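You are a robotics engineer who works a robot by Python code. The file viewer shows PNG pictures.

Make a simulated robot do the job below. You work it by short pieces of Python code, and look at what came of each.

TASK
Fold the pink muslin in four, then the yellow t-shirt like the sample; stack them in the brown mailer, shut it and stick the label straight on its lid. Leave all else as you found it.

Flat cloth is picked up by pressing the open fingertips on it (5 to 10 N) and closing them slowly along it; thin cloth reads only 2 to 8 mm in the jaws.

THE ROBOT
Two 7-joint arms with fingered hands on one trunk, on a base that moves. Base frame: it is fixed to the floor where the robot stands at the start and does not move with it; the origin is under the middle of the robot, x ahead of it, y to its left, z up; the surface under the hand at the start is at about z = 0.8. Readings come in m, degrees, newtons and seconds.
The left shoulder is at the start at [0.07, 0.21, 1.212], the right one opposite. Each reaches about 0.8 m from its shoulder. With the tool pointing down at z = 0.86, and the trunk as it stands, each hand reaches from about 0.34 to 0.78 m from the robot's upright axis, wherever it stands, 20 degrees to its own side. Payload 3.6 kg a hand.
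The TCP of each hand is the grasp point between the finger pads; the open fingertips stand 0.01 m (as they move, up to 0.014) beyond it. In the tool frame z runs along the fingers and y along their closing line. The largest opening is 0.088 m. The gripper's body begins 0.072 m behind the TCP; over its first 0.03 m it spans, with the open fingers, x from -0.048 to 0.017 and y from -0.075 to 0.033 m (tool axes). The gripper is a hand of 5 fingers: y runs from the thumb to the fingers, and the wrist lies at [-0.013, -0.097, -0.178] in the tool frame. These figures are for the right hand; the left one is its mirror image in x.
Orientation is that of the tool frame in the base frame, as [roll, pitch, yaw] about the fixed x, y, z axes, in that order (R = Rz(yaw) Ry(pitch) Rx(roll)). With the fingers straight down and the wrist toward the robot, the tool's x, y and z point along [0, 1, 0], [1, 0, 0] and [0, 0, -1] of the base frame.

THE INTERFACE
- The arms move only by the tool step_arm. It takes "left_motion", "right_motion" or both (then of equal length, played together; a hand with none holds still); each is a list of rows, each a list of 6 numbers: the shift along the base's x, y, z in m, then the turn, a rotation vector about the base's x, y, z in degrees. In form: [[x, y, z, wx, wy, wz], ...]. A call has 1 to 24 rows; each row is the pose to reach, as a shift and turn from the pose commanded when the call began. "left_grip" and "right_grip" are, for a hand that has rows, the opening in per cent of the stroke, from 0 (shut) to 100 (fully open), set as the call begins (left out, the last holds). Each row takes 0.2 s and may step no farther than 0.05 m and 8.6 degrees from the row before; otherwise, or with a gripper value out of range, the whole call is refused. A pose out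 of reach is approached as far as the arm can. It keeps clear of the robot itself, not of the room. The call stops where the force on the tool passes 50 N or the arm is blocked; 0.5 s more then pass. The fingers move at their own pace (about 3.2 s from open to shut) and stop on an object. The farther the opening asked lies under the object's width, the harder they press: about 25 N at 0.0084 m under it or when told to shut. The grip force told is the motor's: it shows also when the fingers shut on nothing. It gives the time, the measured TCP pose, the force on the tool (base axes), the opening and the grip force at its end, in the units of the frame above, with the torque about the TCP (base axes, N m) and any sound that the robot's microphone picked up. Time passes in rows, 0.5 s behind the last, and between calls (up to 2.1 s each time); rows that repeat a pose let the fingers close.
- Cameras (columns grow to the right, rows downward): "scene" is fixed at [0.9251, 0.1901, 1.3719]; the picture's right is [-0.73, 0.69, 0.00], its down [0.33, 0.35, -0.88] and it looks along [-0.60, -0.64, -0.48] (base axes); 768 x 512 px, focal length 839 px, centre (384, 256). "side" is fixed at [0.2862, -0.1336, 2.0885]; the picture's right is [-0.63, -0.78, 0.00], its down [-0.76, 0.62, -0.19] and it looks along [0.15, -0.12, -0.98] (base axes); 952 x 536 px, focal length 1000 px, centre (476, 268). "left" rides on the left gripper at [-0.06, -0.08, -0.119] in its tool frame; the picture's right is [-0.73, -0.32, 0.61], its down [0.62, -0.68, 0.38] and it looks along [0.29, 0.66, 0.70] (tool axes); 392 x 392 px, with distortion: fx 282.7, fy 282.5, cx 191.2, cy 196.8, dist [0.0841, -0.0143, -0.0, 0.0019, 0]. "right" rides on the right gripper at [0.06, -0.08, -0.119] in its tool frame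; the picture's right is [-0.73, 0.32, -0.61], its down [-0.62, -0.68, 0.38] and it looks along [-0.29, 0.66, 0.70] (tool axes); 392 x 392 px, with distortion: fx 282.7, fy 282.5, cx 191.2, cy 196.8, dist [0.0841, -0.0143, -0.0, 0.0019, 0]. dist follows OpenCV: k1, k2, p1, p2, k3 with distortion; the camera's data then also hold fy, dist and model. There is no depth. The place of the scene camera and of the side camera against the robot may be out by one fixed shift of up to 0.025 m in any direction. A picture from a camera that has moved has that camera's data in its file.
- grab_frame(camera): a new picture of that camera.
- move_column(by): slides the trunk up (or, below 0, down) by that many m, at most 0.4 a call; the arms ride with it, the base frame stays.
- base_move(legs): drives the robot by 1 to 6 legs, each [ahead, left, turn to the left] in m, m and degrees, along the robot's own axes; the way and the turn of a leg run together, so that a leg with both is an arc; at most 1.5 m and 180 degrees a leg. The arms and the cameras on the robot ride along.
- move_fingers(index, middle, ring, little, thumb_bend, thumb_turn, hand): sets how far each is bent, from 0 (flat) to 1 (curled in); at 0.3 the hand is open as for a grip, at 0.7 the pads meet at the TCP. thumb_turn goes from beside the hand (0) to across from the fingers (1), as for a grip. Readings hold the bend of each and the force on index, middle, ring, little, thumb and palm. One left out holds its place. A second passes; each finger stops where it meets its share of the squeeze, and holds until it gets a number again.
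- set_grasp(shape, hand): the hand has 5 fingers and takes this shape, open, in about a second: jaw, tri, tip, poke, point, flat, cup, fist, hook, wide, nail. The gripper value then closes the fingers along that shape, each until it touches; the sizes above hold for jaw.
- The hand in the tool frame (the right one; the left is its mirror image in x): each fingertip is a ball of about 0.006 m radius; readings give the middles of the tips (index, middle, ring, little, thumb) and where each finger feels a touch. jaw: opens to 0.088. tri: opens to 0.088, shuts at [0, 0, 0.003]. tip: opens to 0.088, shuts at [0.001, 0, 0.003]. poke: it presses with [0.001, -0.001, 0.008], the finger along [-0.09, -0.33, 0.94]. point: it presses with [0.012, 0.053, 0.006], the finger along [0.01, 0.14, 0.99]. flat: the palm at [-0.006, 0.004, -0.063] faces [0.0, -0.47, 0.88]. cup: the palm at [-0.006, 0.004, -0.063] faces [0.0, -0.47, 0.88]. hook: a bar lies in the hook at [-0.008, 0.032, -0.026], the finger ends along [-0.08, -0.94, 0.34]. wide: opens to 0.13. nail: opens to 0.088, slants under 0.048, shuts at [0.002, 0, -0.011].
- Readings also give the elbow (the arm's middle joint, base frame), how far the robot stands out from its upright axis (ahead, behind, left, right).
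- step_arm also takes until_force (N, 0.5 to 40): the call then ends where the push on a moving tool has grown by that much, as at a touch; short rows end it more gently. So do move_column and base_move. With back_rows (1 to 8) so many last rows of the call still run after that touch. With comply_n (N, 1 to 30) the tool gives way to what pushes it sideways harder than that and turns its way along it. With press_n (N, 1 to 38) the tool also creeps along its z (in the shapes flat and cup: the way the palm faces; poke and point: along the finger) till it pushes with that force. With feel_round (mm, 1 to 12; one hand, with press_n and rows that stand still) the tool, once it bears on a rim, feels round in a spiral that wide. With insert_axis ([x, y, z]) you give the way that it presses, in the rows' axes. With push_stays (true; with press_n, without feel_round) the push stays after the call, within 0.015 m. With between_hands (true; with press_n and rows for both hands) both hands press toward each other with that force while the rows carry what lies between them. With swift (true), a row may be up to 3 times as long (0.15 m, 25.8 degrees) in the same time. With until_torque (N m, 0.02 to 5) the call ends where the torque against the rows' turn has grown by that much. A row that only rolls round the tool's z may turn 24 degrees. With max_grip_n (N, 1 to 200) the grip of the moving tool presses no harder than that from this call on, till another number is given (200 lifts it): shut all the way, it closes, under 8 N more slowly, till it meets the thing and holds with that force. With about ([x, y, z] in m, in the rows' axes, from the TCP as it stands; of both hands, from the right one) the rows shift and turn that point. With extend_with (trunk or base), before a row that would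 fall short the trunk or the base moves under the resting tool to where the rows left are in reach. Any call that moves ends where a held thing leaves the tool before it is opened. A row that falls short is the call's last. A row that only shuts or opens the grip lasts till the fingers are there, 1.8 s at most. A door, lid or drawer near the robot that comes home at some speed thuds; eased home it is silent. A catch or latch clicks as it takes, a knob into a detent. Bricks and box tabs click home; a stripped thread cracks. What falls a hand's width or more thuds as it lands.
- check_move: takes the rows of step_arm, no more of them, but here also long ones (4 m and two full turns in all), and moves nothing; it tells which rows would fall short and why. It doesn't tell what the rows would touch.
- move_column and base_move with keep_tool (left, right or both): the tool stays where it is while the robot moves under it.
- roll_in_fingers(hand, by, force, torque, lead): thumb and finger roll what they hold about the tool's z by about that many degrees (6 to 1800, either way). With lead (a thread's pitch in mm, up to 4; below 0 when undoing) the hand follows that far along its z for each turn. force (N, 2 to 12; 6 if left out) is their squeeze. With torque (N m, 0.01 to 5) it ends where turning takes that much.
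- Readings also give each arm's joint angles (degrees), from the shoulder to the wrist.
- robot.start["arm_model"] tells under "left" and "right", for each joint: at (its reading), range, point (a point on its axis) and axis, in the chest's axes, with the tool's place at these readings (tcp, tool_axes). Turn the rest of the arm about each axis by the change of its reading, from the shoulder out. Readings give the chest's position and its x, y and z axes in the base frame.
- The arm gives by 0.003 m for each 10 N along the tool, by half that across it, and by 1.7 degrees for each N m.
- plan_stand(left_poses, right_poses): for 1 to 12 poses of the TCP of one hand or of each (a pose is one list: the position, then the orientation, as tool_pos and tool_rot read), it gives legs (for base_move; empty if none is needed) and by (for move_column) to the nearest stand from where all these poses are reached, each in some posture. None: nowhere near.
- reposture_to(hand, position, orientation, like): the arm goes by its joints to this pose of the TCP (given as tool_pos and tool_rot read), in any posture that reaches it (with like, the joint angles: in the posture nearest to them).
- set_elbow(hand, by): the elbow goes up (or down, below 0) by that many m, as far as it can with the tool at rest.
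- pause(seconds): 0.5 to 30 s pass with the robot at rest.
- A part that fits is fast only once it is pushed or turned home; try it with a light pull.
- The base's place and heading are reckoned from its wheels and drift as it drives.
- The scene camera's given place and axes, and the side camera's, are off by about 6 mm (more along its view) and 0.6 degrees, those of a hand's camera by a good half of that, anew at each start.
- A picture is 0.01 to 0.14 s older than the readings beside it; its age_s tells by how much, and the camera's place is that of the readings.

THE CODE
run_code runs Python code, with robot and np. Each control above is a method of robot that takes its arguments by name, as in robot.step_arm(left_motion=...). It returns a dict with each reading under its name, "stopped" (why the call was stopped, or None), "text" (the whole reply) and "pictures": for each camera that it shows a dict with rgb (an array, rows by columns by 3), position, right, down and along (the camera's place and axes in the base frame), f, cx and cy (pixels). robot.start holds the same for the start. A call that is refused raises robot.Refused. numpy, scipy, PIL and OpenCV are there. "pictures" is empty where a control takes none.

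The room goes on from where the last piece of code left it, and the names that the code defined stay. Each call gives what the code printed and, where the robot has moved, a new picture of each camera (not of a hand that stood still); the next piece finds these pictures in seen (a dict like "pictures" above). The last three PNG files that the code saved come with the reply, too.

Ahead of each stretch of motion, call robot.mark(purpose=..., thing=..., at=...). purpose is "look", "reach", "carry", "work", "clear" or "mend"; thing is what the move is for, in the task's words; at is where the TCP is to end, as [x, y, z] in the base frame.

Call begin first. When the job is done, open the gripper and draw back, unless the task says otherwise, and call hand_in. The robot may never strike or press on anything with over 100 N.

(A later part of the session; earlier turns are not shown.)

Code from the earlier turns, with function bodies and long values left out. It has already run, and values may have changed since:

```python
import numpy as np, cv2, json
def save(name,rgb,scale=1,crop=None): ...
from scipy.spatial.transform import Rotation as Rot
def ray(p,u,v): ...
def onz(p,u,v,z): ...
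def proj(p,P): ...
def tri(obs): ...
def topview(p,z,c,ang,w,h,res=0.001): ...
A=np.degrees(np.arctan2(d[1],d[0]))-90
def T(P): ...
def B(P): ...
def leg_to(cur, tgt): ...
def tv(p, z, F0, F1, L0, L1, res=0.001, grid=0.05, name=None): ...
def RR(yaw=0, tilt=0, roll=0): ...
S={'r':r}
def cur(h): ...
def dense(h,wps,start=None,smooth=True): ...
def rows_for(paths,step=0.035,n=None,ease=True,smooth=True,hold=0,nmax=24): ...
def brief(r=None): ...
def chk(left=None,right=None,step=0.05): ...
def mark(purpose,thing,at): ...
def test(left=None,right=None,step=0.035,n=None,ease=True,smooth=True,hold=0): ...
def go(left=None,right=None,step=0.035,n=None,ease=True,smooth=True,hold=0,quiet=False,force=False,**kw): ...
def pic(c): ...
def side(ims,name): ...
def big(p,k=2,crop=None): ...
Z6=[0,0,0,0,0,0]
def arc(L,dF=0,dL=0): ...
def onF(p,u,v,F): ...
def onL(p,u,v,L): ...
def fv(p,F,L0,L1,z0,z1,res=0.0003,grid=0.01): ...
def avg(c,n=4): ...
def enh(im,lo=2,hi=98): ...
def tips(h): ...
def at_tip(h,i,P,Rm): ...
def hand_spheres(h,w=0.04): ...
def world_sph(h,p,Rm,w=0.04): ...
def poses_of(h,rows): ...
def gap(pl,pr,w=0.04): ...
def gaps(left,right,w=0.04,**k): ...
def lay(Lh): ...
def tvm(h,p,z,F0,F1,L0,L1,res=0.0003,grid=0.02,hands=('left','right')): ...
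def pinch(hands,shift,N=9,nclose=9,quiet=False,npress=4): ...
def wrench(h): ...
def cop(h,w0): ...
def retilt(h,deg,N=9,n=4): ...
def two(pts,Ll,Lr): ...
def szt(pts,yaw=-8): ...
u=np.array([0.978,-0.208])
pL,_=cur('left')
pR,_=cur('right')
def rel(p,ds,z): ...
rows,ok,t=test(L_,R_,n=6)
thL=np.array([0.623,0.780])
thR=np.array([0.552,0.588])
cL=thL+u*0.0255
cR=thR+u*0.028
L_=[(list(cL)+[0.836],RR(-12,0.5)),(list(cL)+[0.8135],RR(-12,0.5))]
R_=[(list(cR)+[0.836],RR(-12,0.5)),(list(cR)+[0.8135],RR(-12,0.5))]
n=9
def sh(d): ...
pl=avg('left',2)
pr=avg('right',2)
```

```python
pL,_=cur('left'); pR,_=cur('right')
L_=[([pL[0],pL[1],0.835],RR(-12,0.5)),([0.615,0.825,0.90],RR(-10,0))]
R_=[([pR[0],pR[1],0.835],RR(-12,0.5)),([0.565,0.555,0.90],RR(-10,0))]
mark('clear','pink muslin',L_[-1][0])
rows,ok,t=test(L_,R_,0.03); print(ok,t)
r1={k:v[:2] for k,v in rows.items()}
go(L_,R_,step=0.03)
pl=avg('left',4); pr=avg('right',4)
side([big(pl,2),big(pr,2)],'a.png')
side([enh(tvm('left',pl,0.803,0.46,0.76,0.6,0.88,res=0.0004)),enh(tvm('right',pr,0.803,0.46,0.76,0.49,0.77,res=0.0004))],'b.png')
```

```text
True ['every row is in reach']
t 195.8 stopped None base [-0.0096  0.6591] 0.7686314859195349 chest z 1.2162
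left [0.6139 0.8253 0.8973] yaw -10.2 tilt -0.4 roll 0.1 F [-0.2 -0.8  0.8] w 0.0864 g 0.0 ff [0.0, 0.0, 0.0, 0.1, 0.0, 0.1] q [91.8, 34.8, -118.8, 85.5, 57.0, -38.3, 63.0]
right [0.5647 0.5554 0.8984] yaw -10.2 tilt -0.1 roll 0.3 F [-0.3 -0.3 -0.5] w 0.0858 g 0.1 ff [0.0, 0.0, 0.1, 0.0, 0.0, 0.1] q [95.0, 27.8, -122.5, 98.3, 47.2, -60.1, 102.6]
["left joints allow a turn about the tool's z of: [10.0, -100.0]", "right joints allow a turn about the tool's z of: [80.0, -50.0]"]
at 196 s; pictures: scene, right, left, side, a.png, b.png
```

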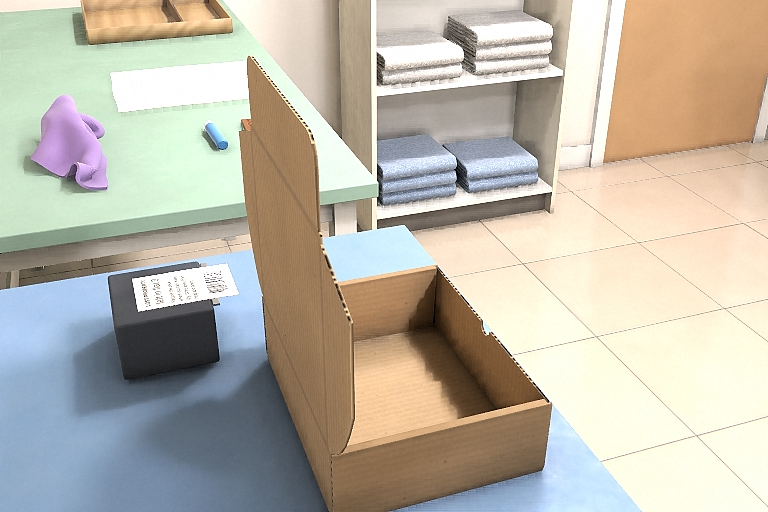

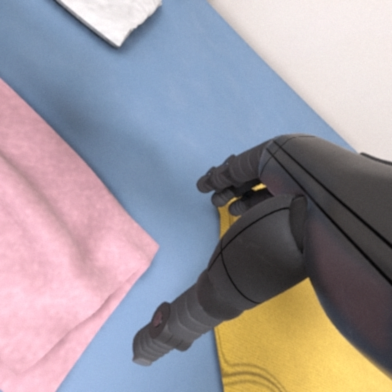

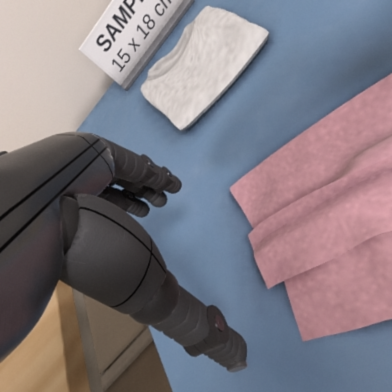

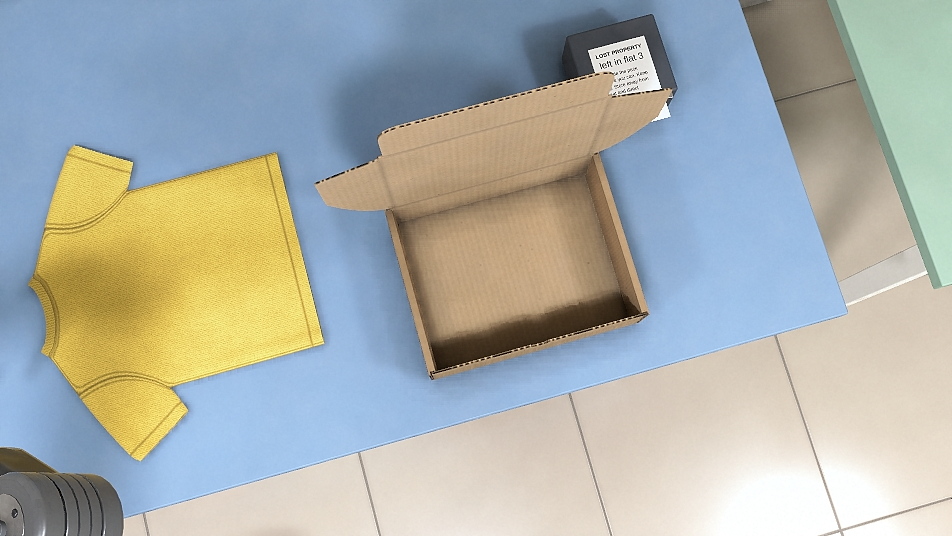

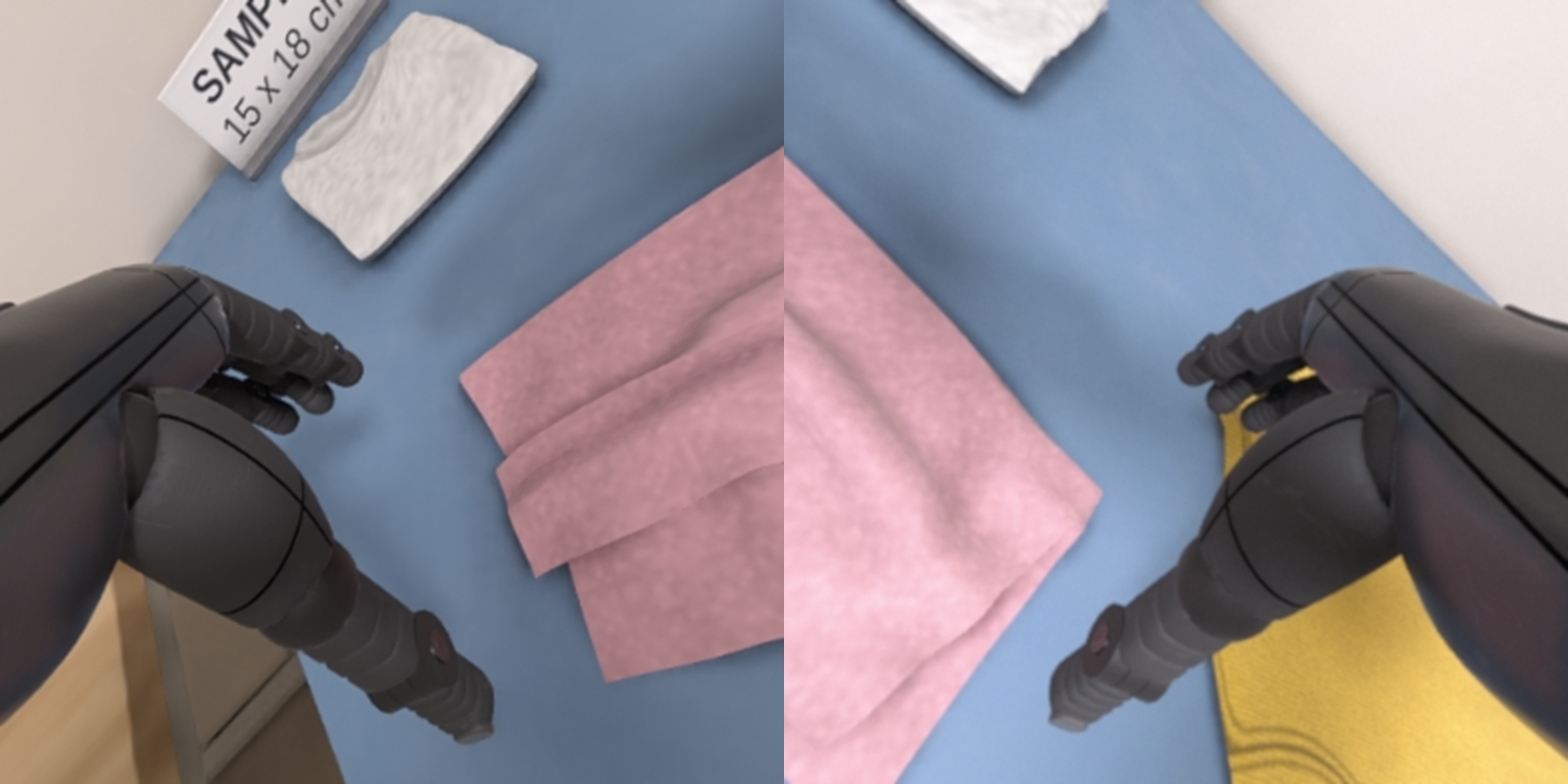

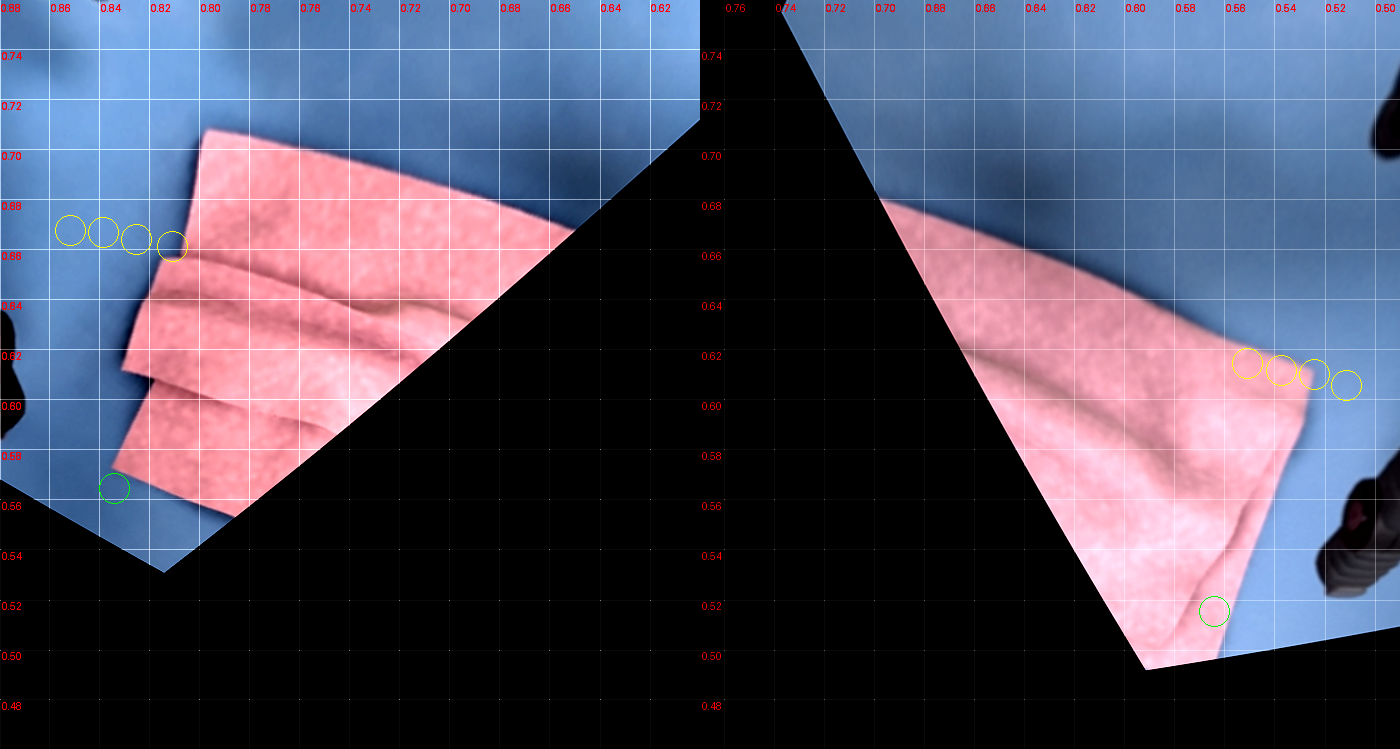

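```python
print(S['r']['text'])
def base_T():
    r=S['r']; x,y,h=r['robot x, y, heading']; p=T([x,y,0]); return np.array([p[0],p[1],h-A])
def emu(pose,stand):
    # pose in the table frame as it would be for the present base if the base stood at `stand`
    b=base_T(); d=b[2]-stand[2]; Rz=Rot.from_euler('z',d,degrees=True).as_matrix()
    p=np.array(pose[0],float)-[stand[0],stand[1],0]; p=Rz@p+[b[0],b[1],0]
    return p,Rz@pose[1]
def chk_at(stand,dz=0,**paths):
    kw={}
    for h,w in paths.items():
        p0,R0_=cur(h); rows=[]
        for pose in w:
            p,R=emu(pose,stand); p=p-[0,0,dz]
            rows.append(list(B(p-p0))+list(B(Rot.from_matrix(R@R0_.T).as_rotvec(degrees=True))))
        kw[h+'_motion']=np.round(rows,5).tolist()
    t=robot.check_move(**kw)['text'].split('\n')
    return [l[:230] for l in t if 'fingertips' not in l]
def centre_pinch(c,yaw,d=0.045,near='left'):
    uu=np.array([np.cos(np.radians(yaw)),np.sin(np.radians(yaw))]); vv=np.array([-uu[1],uu[0]])
    out={}
    for h,sg in (('left',-90),('right',90)):
        q=np.array(c)+uu*(-d if h==near else d)
        out[h]=[(list(q)+[0.90],RR(yaw+sg/2,0)),(list(q)+[0.88],RR(yaw+sg,0)),(list(q)+[0.81],RR(yaw+sg,0)),(list(q-vv*0.06)+[0.97],RR(yaw+sg,0)),(list(q+vv*0.13)+[0.812],RR(yaw+sg,0))]
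    return out
for stand,c,yaw in (((0.10,0.68,-12),(0.593,0.682),-19),((0.10,0.68,0),(0.593,0.682),0),((0.0,0.66,0),(0.50,0.66),0),((0.0,0.66,0),(0.54,0.66),0),((0.0,0.66,0),(0.593,0.66),0)):
    for near in ('left','right'):
        P=centre_pinch(c,yaw,near=near)
        print(stand,c,yaw,near,chk_at(stand,left=P['left']),chk_at(stand,right=P['right']))
```

```text
time: 195.8
left_tool_pos: [0.8909, 0.5141, 0.8973]
left_tool_rot: [-179.6, -0.1, 56.4]
left_ft_force: [-0.5, -0.7, 0.8]
left_wrist_torque: [0.13, -0.03, 0.05]
left_gripper_width: 0.0864
left_grasp_force: 0.0
left_shape: jaw
left_bend: [0.3, 0.3, 0.3, 0.3, 0.29, 0.97]
left_finger forces: [0.0, 0.0, 0.0, 0.1, 0.0, 0.1]
left_fingertips: [[-0.0055, 0.0494, 0.0014], [0.0089, 0.0495, 0.0033], [0.0225, 0.0499, 0.0], [0.0355, 0.0483, -0.0164], [0.0, -0.0503, 0.0005]]
left_joint angles: [91.8, 34.8, -118.8, 85.5, 57.0, -38.3, 63.0]
left_elbow: [0.706, 0.816, 1.211]
right_tool_pos: [0.7387, 0.2858, 0.8984]
right_tool_rot: [-179.9, -0.3, 56.4]
right_ft_force: [-0.4, -0.1, -0.5]
right_wrist_torque: [0.0, -0.08, 0.01]
right_gripper_width: 0.0858
right_grasp_force: 0.1
right_shape: jaw
right_bend: [0.3, 0.3, 0.29, 0.3, 0.3, 0.97]
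right_finger forces: [0.0, 0.0, 0.1, 0.0, 0.0, 0.1]
right_fingertips: [[0.0047, 0.05, 0.0019], [-0.0093, 0.0495, 0.0025], [-0.0226, 0.0502, 0.0013], [-0.0357, 0.0481, -0.0163], [0.0001, -0.0503, 0.0005]]
right_joint angles: [95.0, 27.8, -122.5, 98.3, 47.2, -60.1, 102.6]
right_elbow: [0.453, 0.167, 1.226]
left joints allow a turn about the tool's z of: [10.0, -100.0]
right joints allow a turn about the tool's z of: [80.0, -50.0]
trunk travel left (down, up): [-0.75, 0.19]
robot x, y, heading: [0.2526, 0.6088, -22.6]
stands out: [0.69, 0.27, 0.44, 0.41]
chest position: [0.2593, 0.6081, 1.2162]
chest axes: [[0.9225, -0.3859, -0.0037], [0.3859, 0.9225, -0.0002], [0.0035, -0.0013, 1.0]]
(0.1, 0.68, -12) (0.593, 0.682) -19 left ['every row is in reach'] ['right hand would fall short: row 5 (row 5: the arm would meet the other arm; short by 0.113 m and 0.0 degrees; the last pose is in reach with the trunk moved by -0.35 m; with extend_with the robot looks for a place from which the ']
(0.1, 0.68, -12) (0.593, 0.682) -19 right ['every row is in reach'] ['every row is in reach']
(0.1, 0.68, 0) (0.593, 0.682) 0 left ['left hand would fall short: row 4 (row 4: the arm would meet the other arm; short by 0.013 m and 0.0 degrees; another posture of the arm reaches the last pose; with extend_with the robot looks for a place from which the rows are i'] ['every row is in reach']
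(0.1, 0.68, 0) (0.593, 0.682) 0 right ['every row is in reach'] ['every row is in reach']
(0.0, 0.66, 0) (0.5, 0.66) 0 left ['left hand would fall short: row 4 (row 4: the arm would meet the other arm; short by 0.019 m and 0.0 degrees; another posture of the arm reaches the last pose; with extend_with the robot looks for a place from which the rows are i'] ['every row is in reach']
(0.0, 0.66, 0) (0.5, 0.66) 0 right ['every row is in reach'] ['every row is in reach']
(0.0, 0.66, 0) (0.54, 0.66) 0 left ['left hand would fall short: row 4 (row 4: the arm would meet the other arm; short by 0.023 m and 0.0 degrees; another posture of the arm reaches the last pose; with extend_with the robot looks for a place from which the rows are i'] ['right hand would fall short: row 5 (row 5: the arm is stretched; short by 0.036 m and 0.0 degrees; the last pose is in reach with the trunk moved by -0.1 m; with extend_with the robot looks for a place from which the rows are in r']
(0.0, 0.66, 0) (0.54, 0.66) 0 right ['every row is in reach'] ['every row is in reach']
(0.0, 0.66, 0) (0.593, 0.66) 0 left ['every row is in reach'] ['right hand would fall short: row 2, 3, 4, 5 (row 2: the arm is stretched; short by 0.003 m and 4.0 degrees; no clear posture reaches the last pose from here; it does with the base 0.071 m ahead and 0.071 to the left and the trunk ']
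(0.0, 0.66, 0) (0.593, 0.66) 0 right ['left hand would fall short: row 2, 3, 4, 5 (row 2: the arm is stretched; short by 0.002 m and 4.0 degrees; the last pose is in reach with the trunk moved by -0.05 m; with extend_with the robot looks for a place from which the rows'] ['every row is in reach']
at 196 s; pictures: scene, side
```

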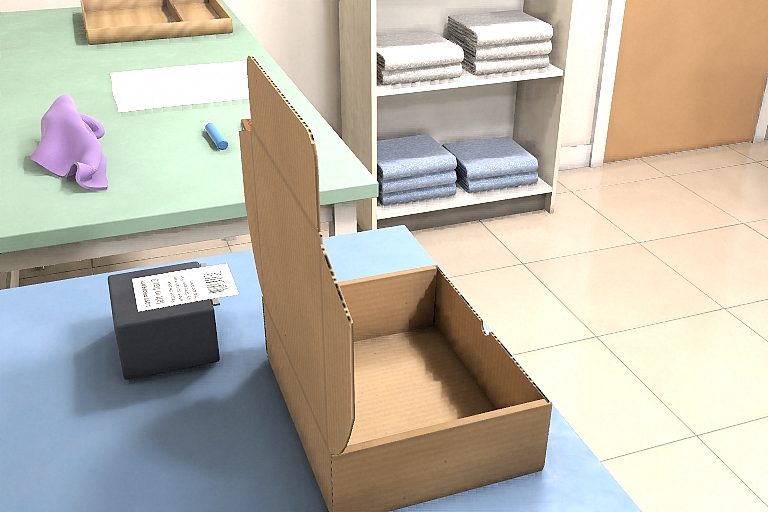

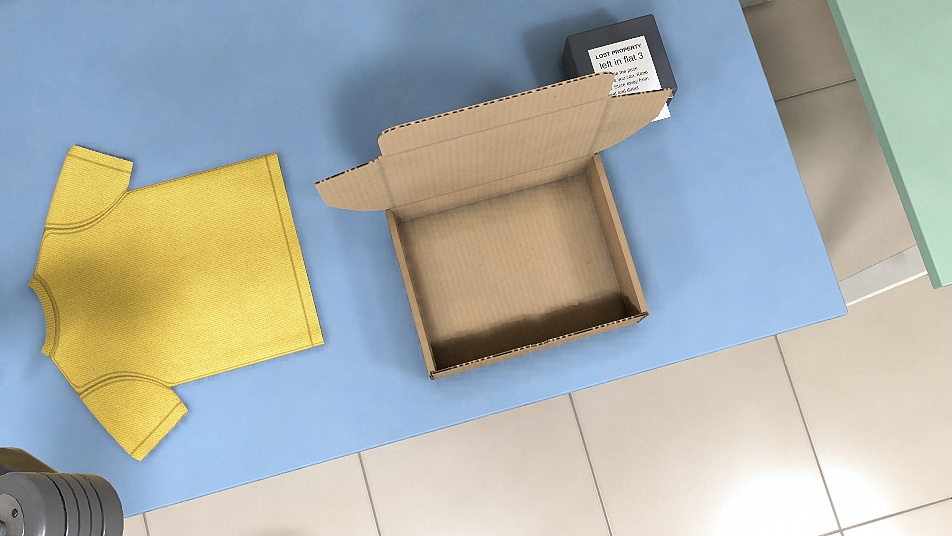

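```python
def uv_(yaw): return np.array([np.cos(np.radians(yaw)),np.sin(np.radians(yaw))])
yL,yR=-25,-19
thL=np.array([0.626,0.8165]); thR=np.array([0.547,0.620])
cL=thL+uv_(yL)*0.029; cR=thR+uv_(yR)*0.030
L_=[(list(cL)+[0.845],RR(yL,0.8)),(list(cL)+[0.8125],RR(yL,0.8))]
R_=[(list(cR)+[0.845],RR(yR,0.8)),(list(cR)+[0.8125],RR(yR,0.8))]
print(test(L_,R_,0.02)[1:],min(gaps(L_,R_,w=0.088,step=0.02)))
```

```text
(True, ['every row is in reach']) 0.044
at 196 s; pictures: scene, side
```

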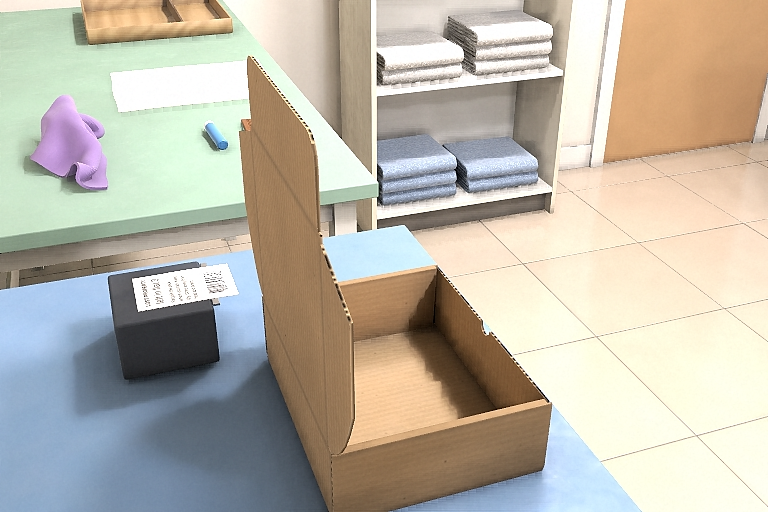

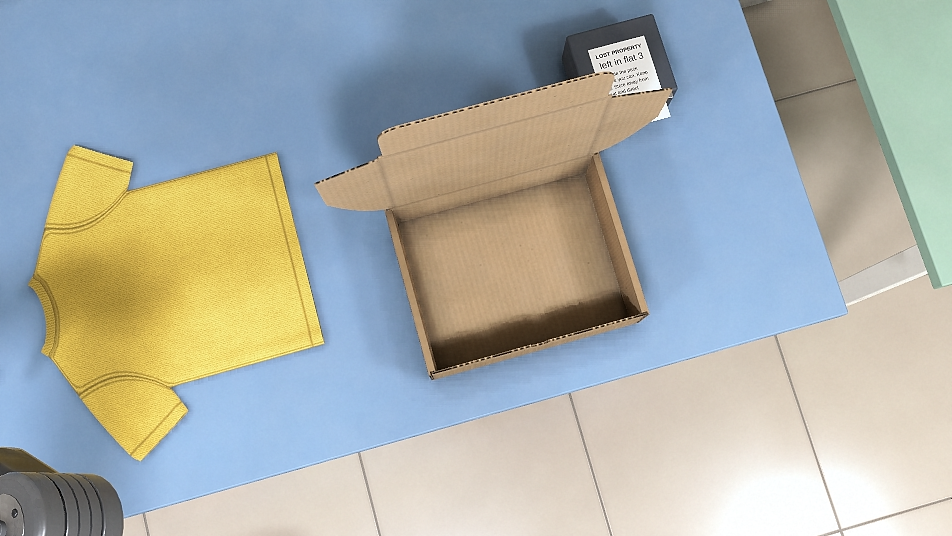

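```python
mark('mend','pink muslin',L_[-1][0])
go(L_,R_,n=9,left_grip=52,right_grip=55,quiet=True)
S['r']=robot.step_arm(left_motion=[Z6]*2,right_motion=[Z6]*2,press_n=4); brief()
pl0=pic('left'); pr0=pic('right')
def sh(d,yaw,n=8): 
    uu=uv_(yaw); return [list(B(np.array([-uu[0],-uu[1],0])*d*min(1,(i+1)/(n-1))))+[0,0,0] for i in range(n)]
S['r']=robot.step_arm(left_motion=sh(0.021,yL),right_motion=sh(0.02,yR),left_grip=100,right_grip=100,press_n=4); brief()
pl=avg('left',2); pr=avg('right',2)
side([big(pl0,2),big(pr0,2)],'c.png')
side([big(pl,2),big(pr,2)],'a.png')
side([enh(tvm('left',pl,0.803,0.46,0.76,0.6,0.88,res=0.0004)),enh(tvm('right',pr,0.803,0.46,0.76,0.49,0.77,res=0.0004))],'b.png')
```

```text
t 199.6 stopped None base [-0.0096  0.6591] 0.7686314859195349 chest z 1.2138
left [0.6526 0.8044 0.8119] yaw -24.6 tilt 0.8 roll 0.1 F [ 0.4 -0.8  1. ] w 0.0458 g 0.0 ff [0.0, 0.1, 0.0, 0.0, 0.1, 0.1] q [79.4, 22.8, -119.0, 57.9, 82.3, -20.1, 23.8]
right [0.5746 0.6099 0.8112] yaw -18.6 tilt 0.6 roll -0.3 F [-0.7 -0.5  1.5] w 0.0486 g 0.1 ff [0.0, 0.0, 0.1, 0.0, 0.1, 0.0] q [80.8, 12.8, -120.2, 78.8, 43.5, -63.8, 110.8]
["left joints allow a turn about the tool's z of: [0.0, 0.0]", "right joints allow a turn about the tool's z of: [60.0, -60.0]"]
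t 201.8 stopped None base [-0.0096  0.659 ] 0.7686314859195349 chest z 1.2139
left [0.6331 0.8132 0.8081] yaw -24.6 tilt 1.0 roll 0.1 F [ 0.5 -1.5  4.3] w 0.0797 g 0.0 ff [0.0, 1.5, 0.0, 0.1, 0.2, 0.1] q [80.1, 26.7, -120.2, 65.0, 71.0, -19.4, 35.0]
right [0.5562 0.6163 0.8093] yaw -18.6 tilt 0.8 roll -0.3 F [-0.1 -1.6  3.6] w 0.0819 g 0.1 ff [0.0, 0.1, 0.1, 0.0, 0.0, 0.0] q [80.4, 12.9, -120.2, 82.4, 41.6, -66.6, 113.8]
["left joints allow a turn about the tool's z of: [0.0, 0.0]", "right joints allow a turn about the tool's z of: [70.0, -70.0]"]
at 202 s; pictures: scene, right, left, side, c.png, a.png, b.png
```

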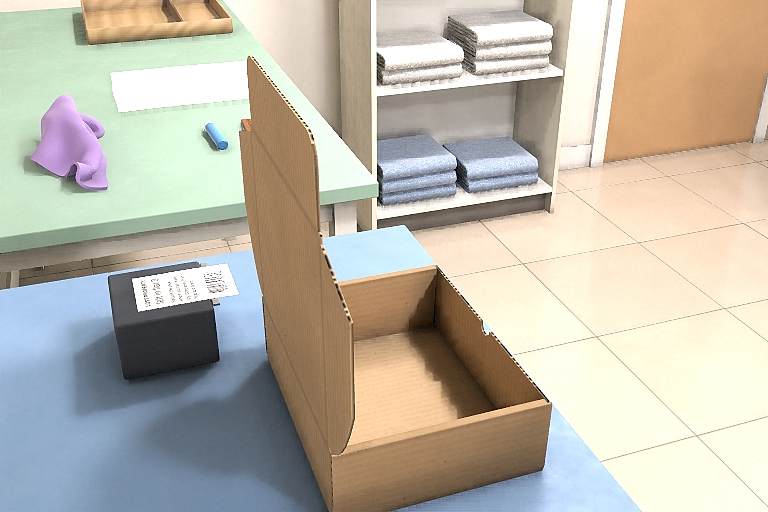

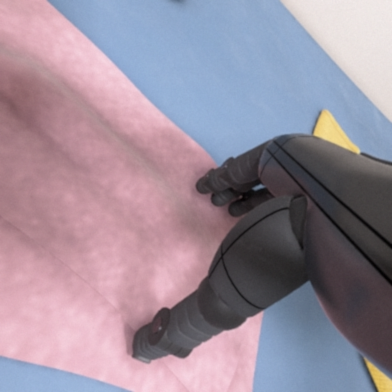

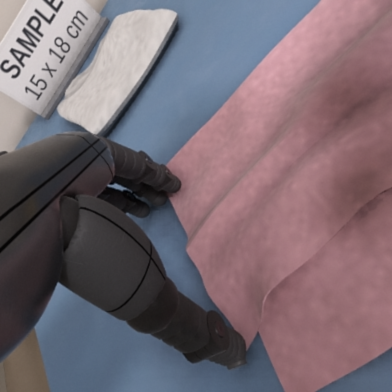

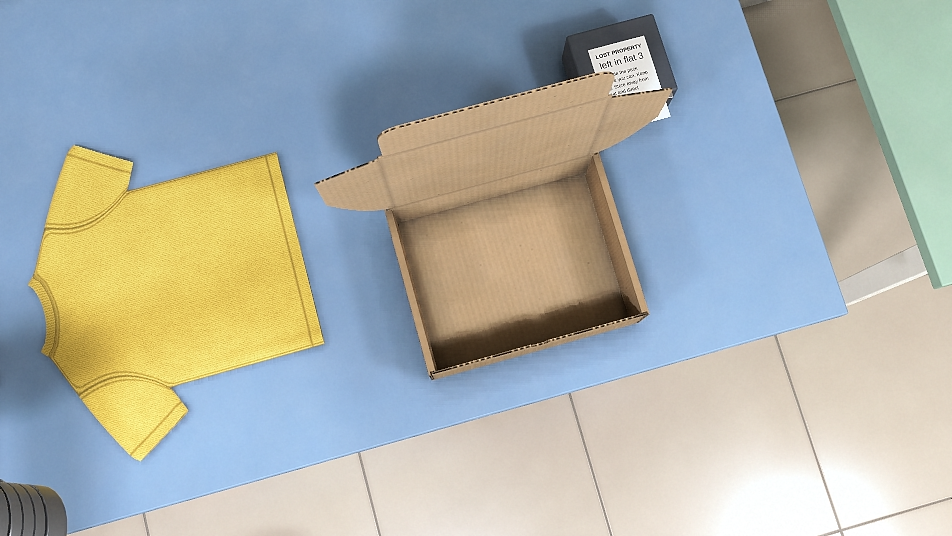

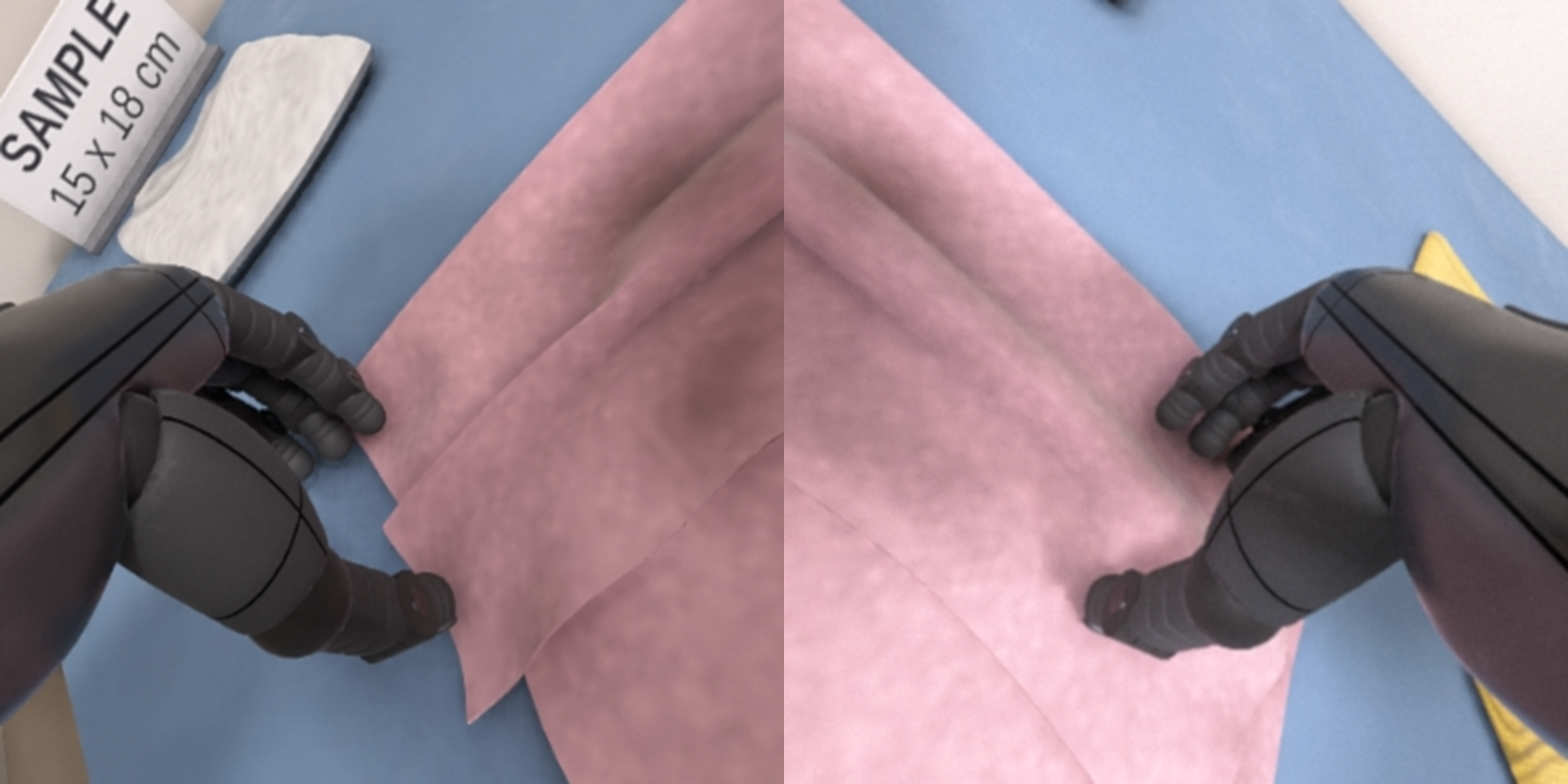

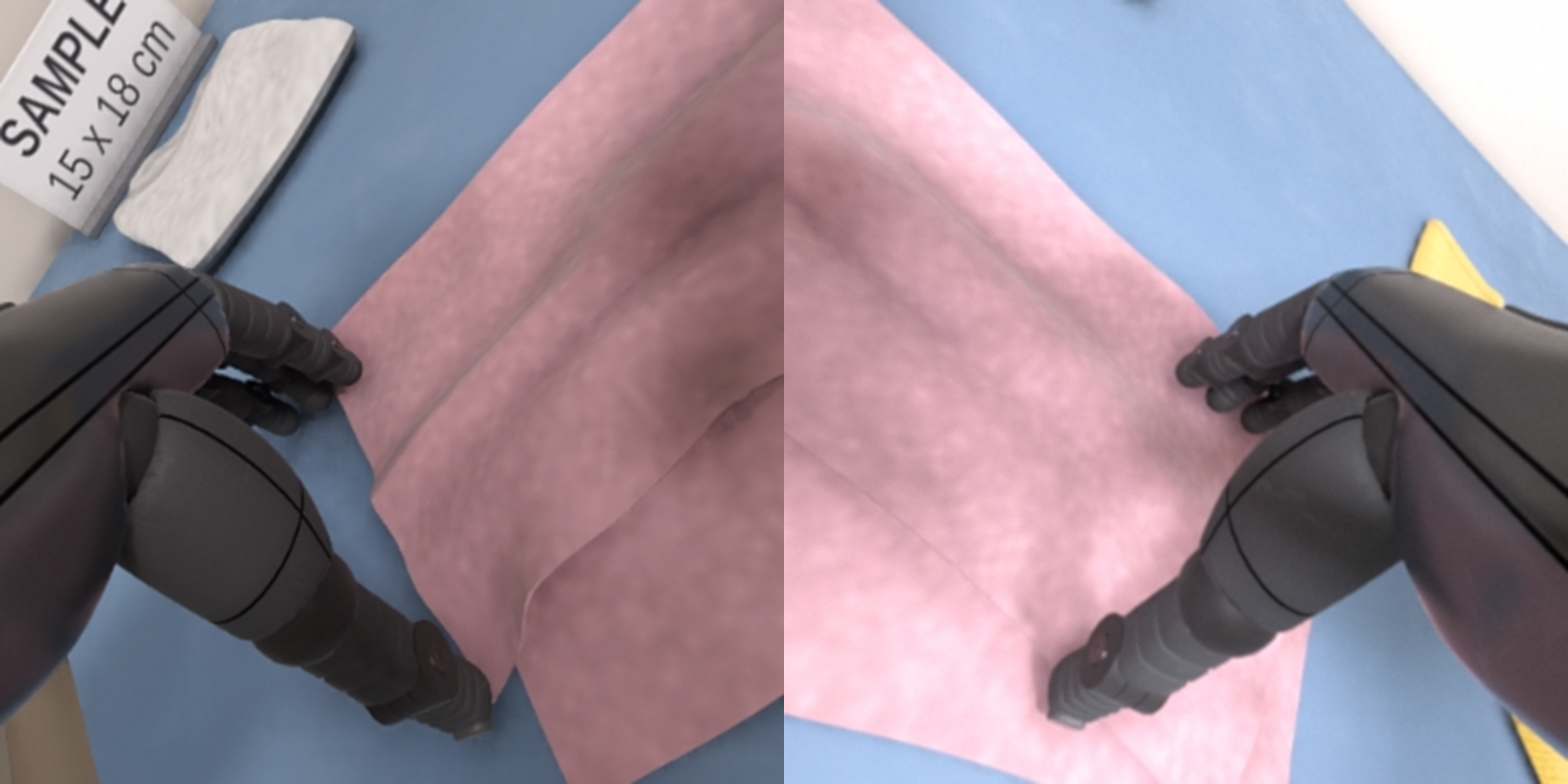

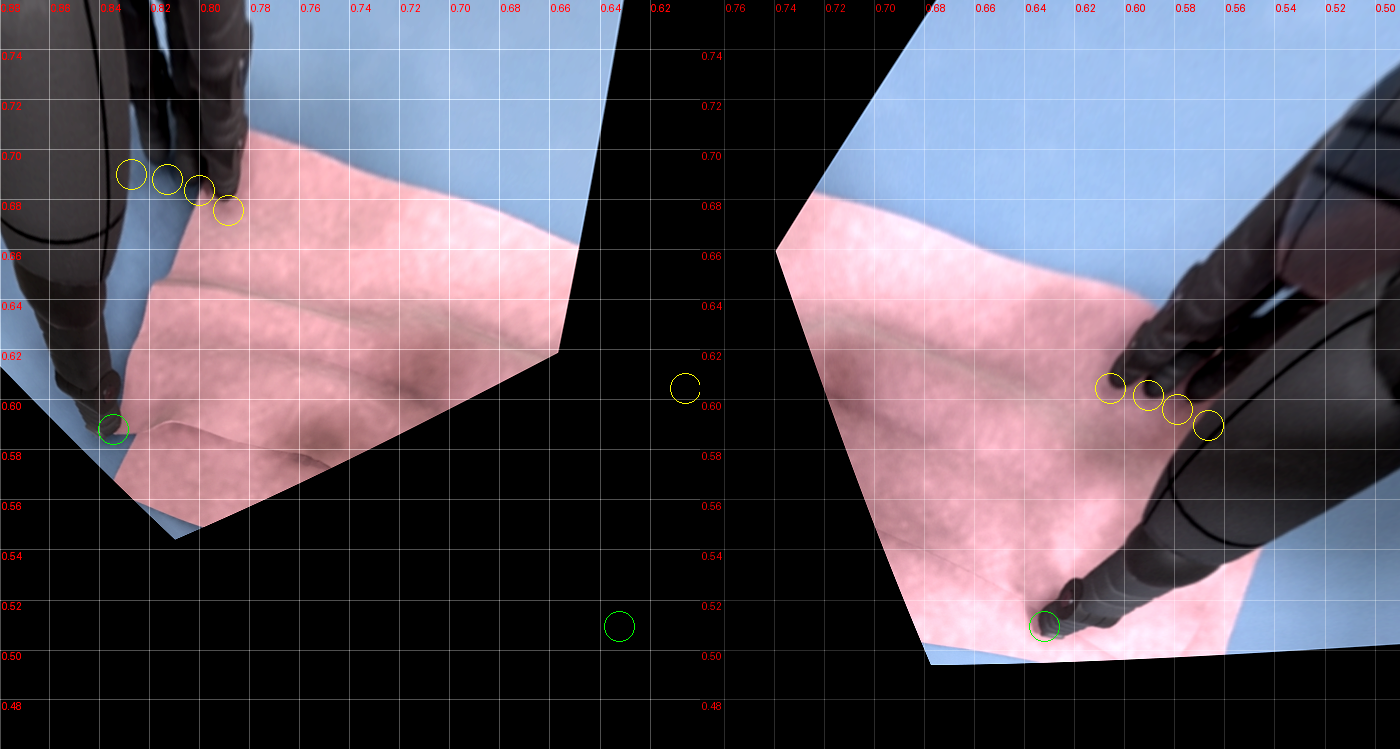

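```python
def cp_path(c,yaw,near='right',d=0.045,tl=25):
    uu=uv_(yaw); vv=np.array([-uu[1],uu[0]]); out={}
    for h,sg in (('left',-90),('right',90)):
        q=np.array(c)+uu*(-d if h==near else d); t=tl*np.sign(sg)
        out[h]=[(list(q-vv*0.1*np.sign(sg))+[0.90],RR(yaw+sg/2,0)),(list(q)+[0.88],RR(yaw+sg,0)),(list(q)+[0.81],RR(yaw+sg,0)),(list(q)+[0.9],RR(yaw+sg,0)),(list(q+vv*0.09)+[0.965],RR(yaw+sg,0)),(list(q+vv*0.04)+[0.94],RR(yaw+sg,t/2)),(list(q-vv*0.13)+[0.815],RR(yaw+sg,t))]
    return out
b=base_T()
for c,yaw in (((0.525,0.675),0),((0.50,0.675),0),((0.48,0.675),0),((0.51,0.675),-8)):
    for near in ('left','right'):
        P=cp_path(c,yaw,near)
        print(c,yaw,near,chk_at(b,**P))
```

```text
(0.525, 0.675) 0 left ['every row is in reach']
(0.525, 0.675) 0 right ['left hand would fall short: row 7 (row 7: the arm is stretched; short by 0.062 m and 4.0 degrees; no clear posture reaches the last pose from here; it does with the base 0.1 m ahead and 0.0 to the left and the trunk moved by -0.3;']
(0.5, 0.675) 0 left ['every row is in reach']
(0.5, 0.675) 0 right ['left hand would fall short: row 7 (row 7: joint 2 at its end (1 is at the shoulder); short by 0.029 m and 2.0 degrees; the last pose is in reach with the trunk moved by -0.1 m; with extend_with the robot looks for a place from whi']
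(0.48, 0.675) 0 left ['every row is in reach']
(0.48, 0.675) 0 right ['left hand would fall short: row 7 (row 7: joint 2 at its end (1 is at the shoulder); short by 0.007 m and 0.0 degrees; the last pose is in reach with the trunk moved by -0.15 m; with extend_with the robot looks for a place from wh']
(0.51, 0.675) -8 left ['every row is in reach']
(0.51, 0.675) -8 right ['left hand would fall short: row 7 (row 7: joint 2 at its end (1 is at the shoulder); short by 0.03 m and 2.0 degrees; the last pose is in reach with the trunk moved by -0.1 m; with extend_with the robot looks for a place from whic']
at 205 s; pictures: scene, right, left, side
```

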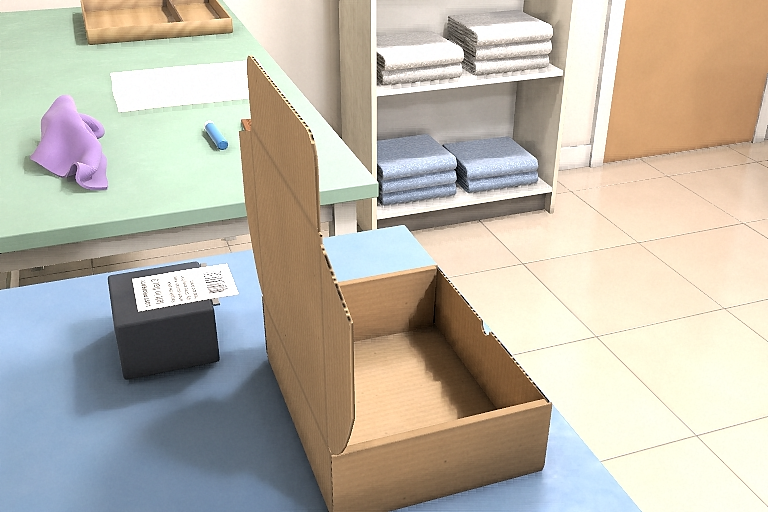

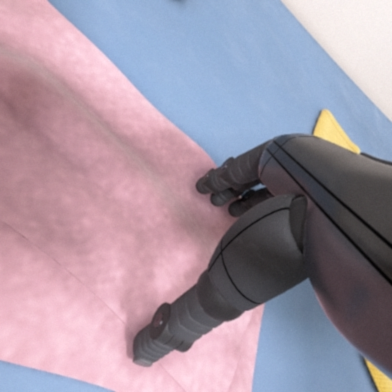

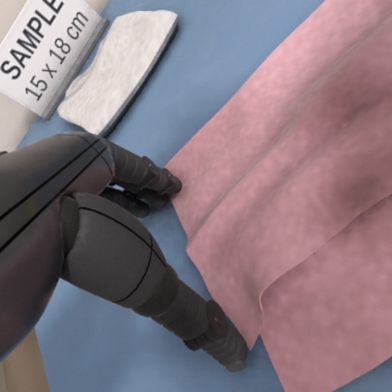

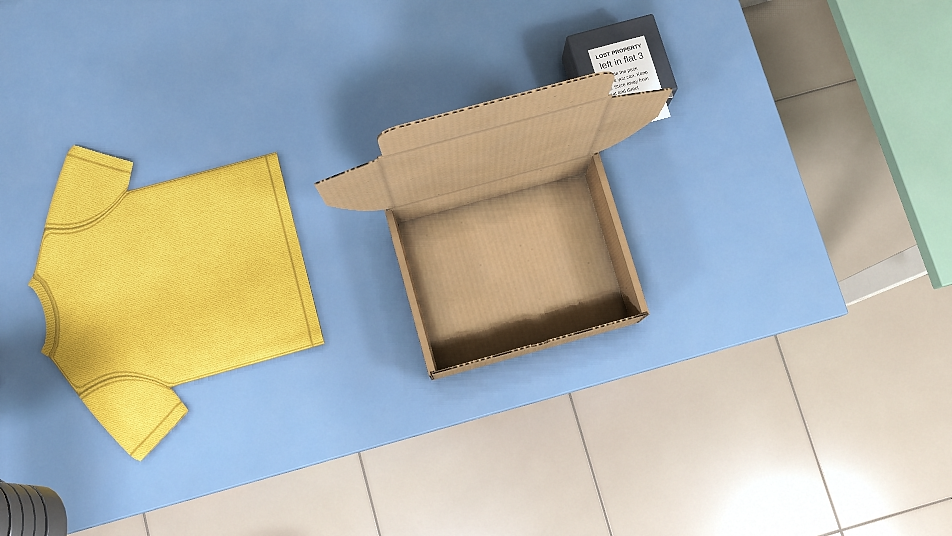

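```python
c0=np.array([0.59,0.68,0]); c1=np.array([0.515,0.675,0]); ang=17
def rig(h,f):
    p,R=cur(h); Rz=Rot.from_euler('z',ang*f,degrees=True).as_matrix()
    return (Rz@(p-c0)+c0+(c1-c0)*f,Rz@R)
L_=[rig('left',0.5),rig('left',1)]; R_=[rig('right',0.5),rig('right',1)]
print(test(L_,R_,0.018)[1:])
mark('work','pink muslin',L_[-1][0])
go(L_,R_,step=0.018,press_n=3)
pl=avg('left',2); pr=avg('right',2)
side([big(pl,2),big(pr,2)],'a.png')
side([enh(tvm('left',pl,0.803,0.38,0.68,0.6,0.88,res=0.0004)),enh(tvm('right',pr,0.803,0.38,0.68,0.49,0.77,res=0.0004))],'b.png')
```

```text
(True, ['every row is in reach'])
t 206.7 stopped None base [-0.0096  0.6591] 0.7686314859195349 chest z 1.2139
left [0.5167 0.8148 0.8082] yaw -7.8 tilt 1.2 roll 0.1 F [ 1.6 -0.7  4.8] w 0.088 g 0.1 ff [0.1, 3.0, 0.0, 0.1, 0.7, 0.0] q [69.4, 42.9, -106.1, 101.2, 24.5, -50.3, 81.2]
right [0.5008 0.6048 0.8096] yaw -1.6 tilt 0.9 roll -0.4 F [ 0.2 -0.2  3.3] w 0.0813 g 0.0 ff [0.1, 0.0, 0.1, 0.0, 0.0, 0.0] q [82.3, 21.9, -124.1, 100.2, 30.0, -62.5, 111.2]
["left joints allow a turn about the tool's z of: [40.0, -130.0]", "right joints allow a turn about the tool's z of: [100.0, -70.0]"]
at 207 s; pictures: scene, right, left, side, a.png, b.png
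```

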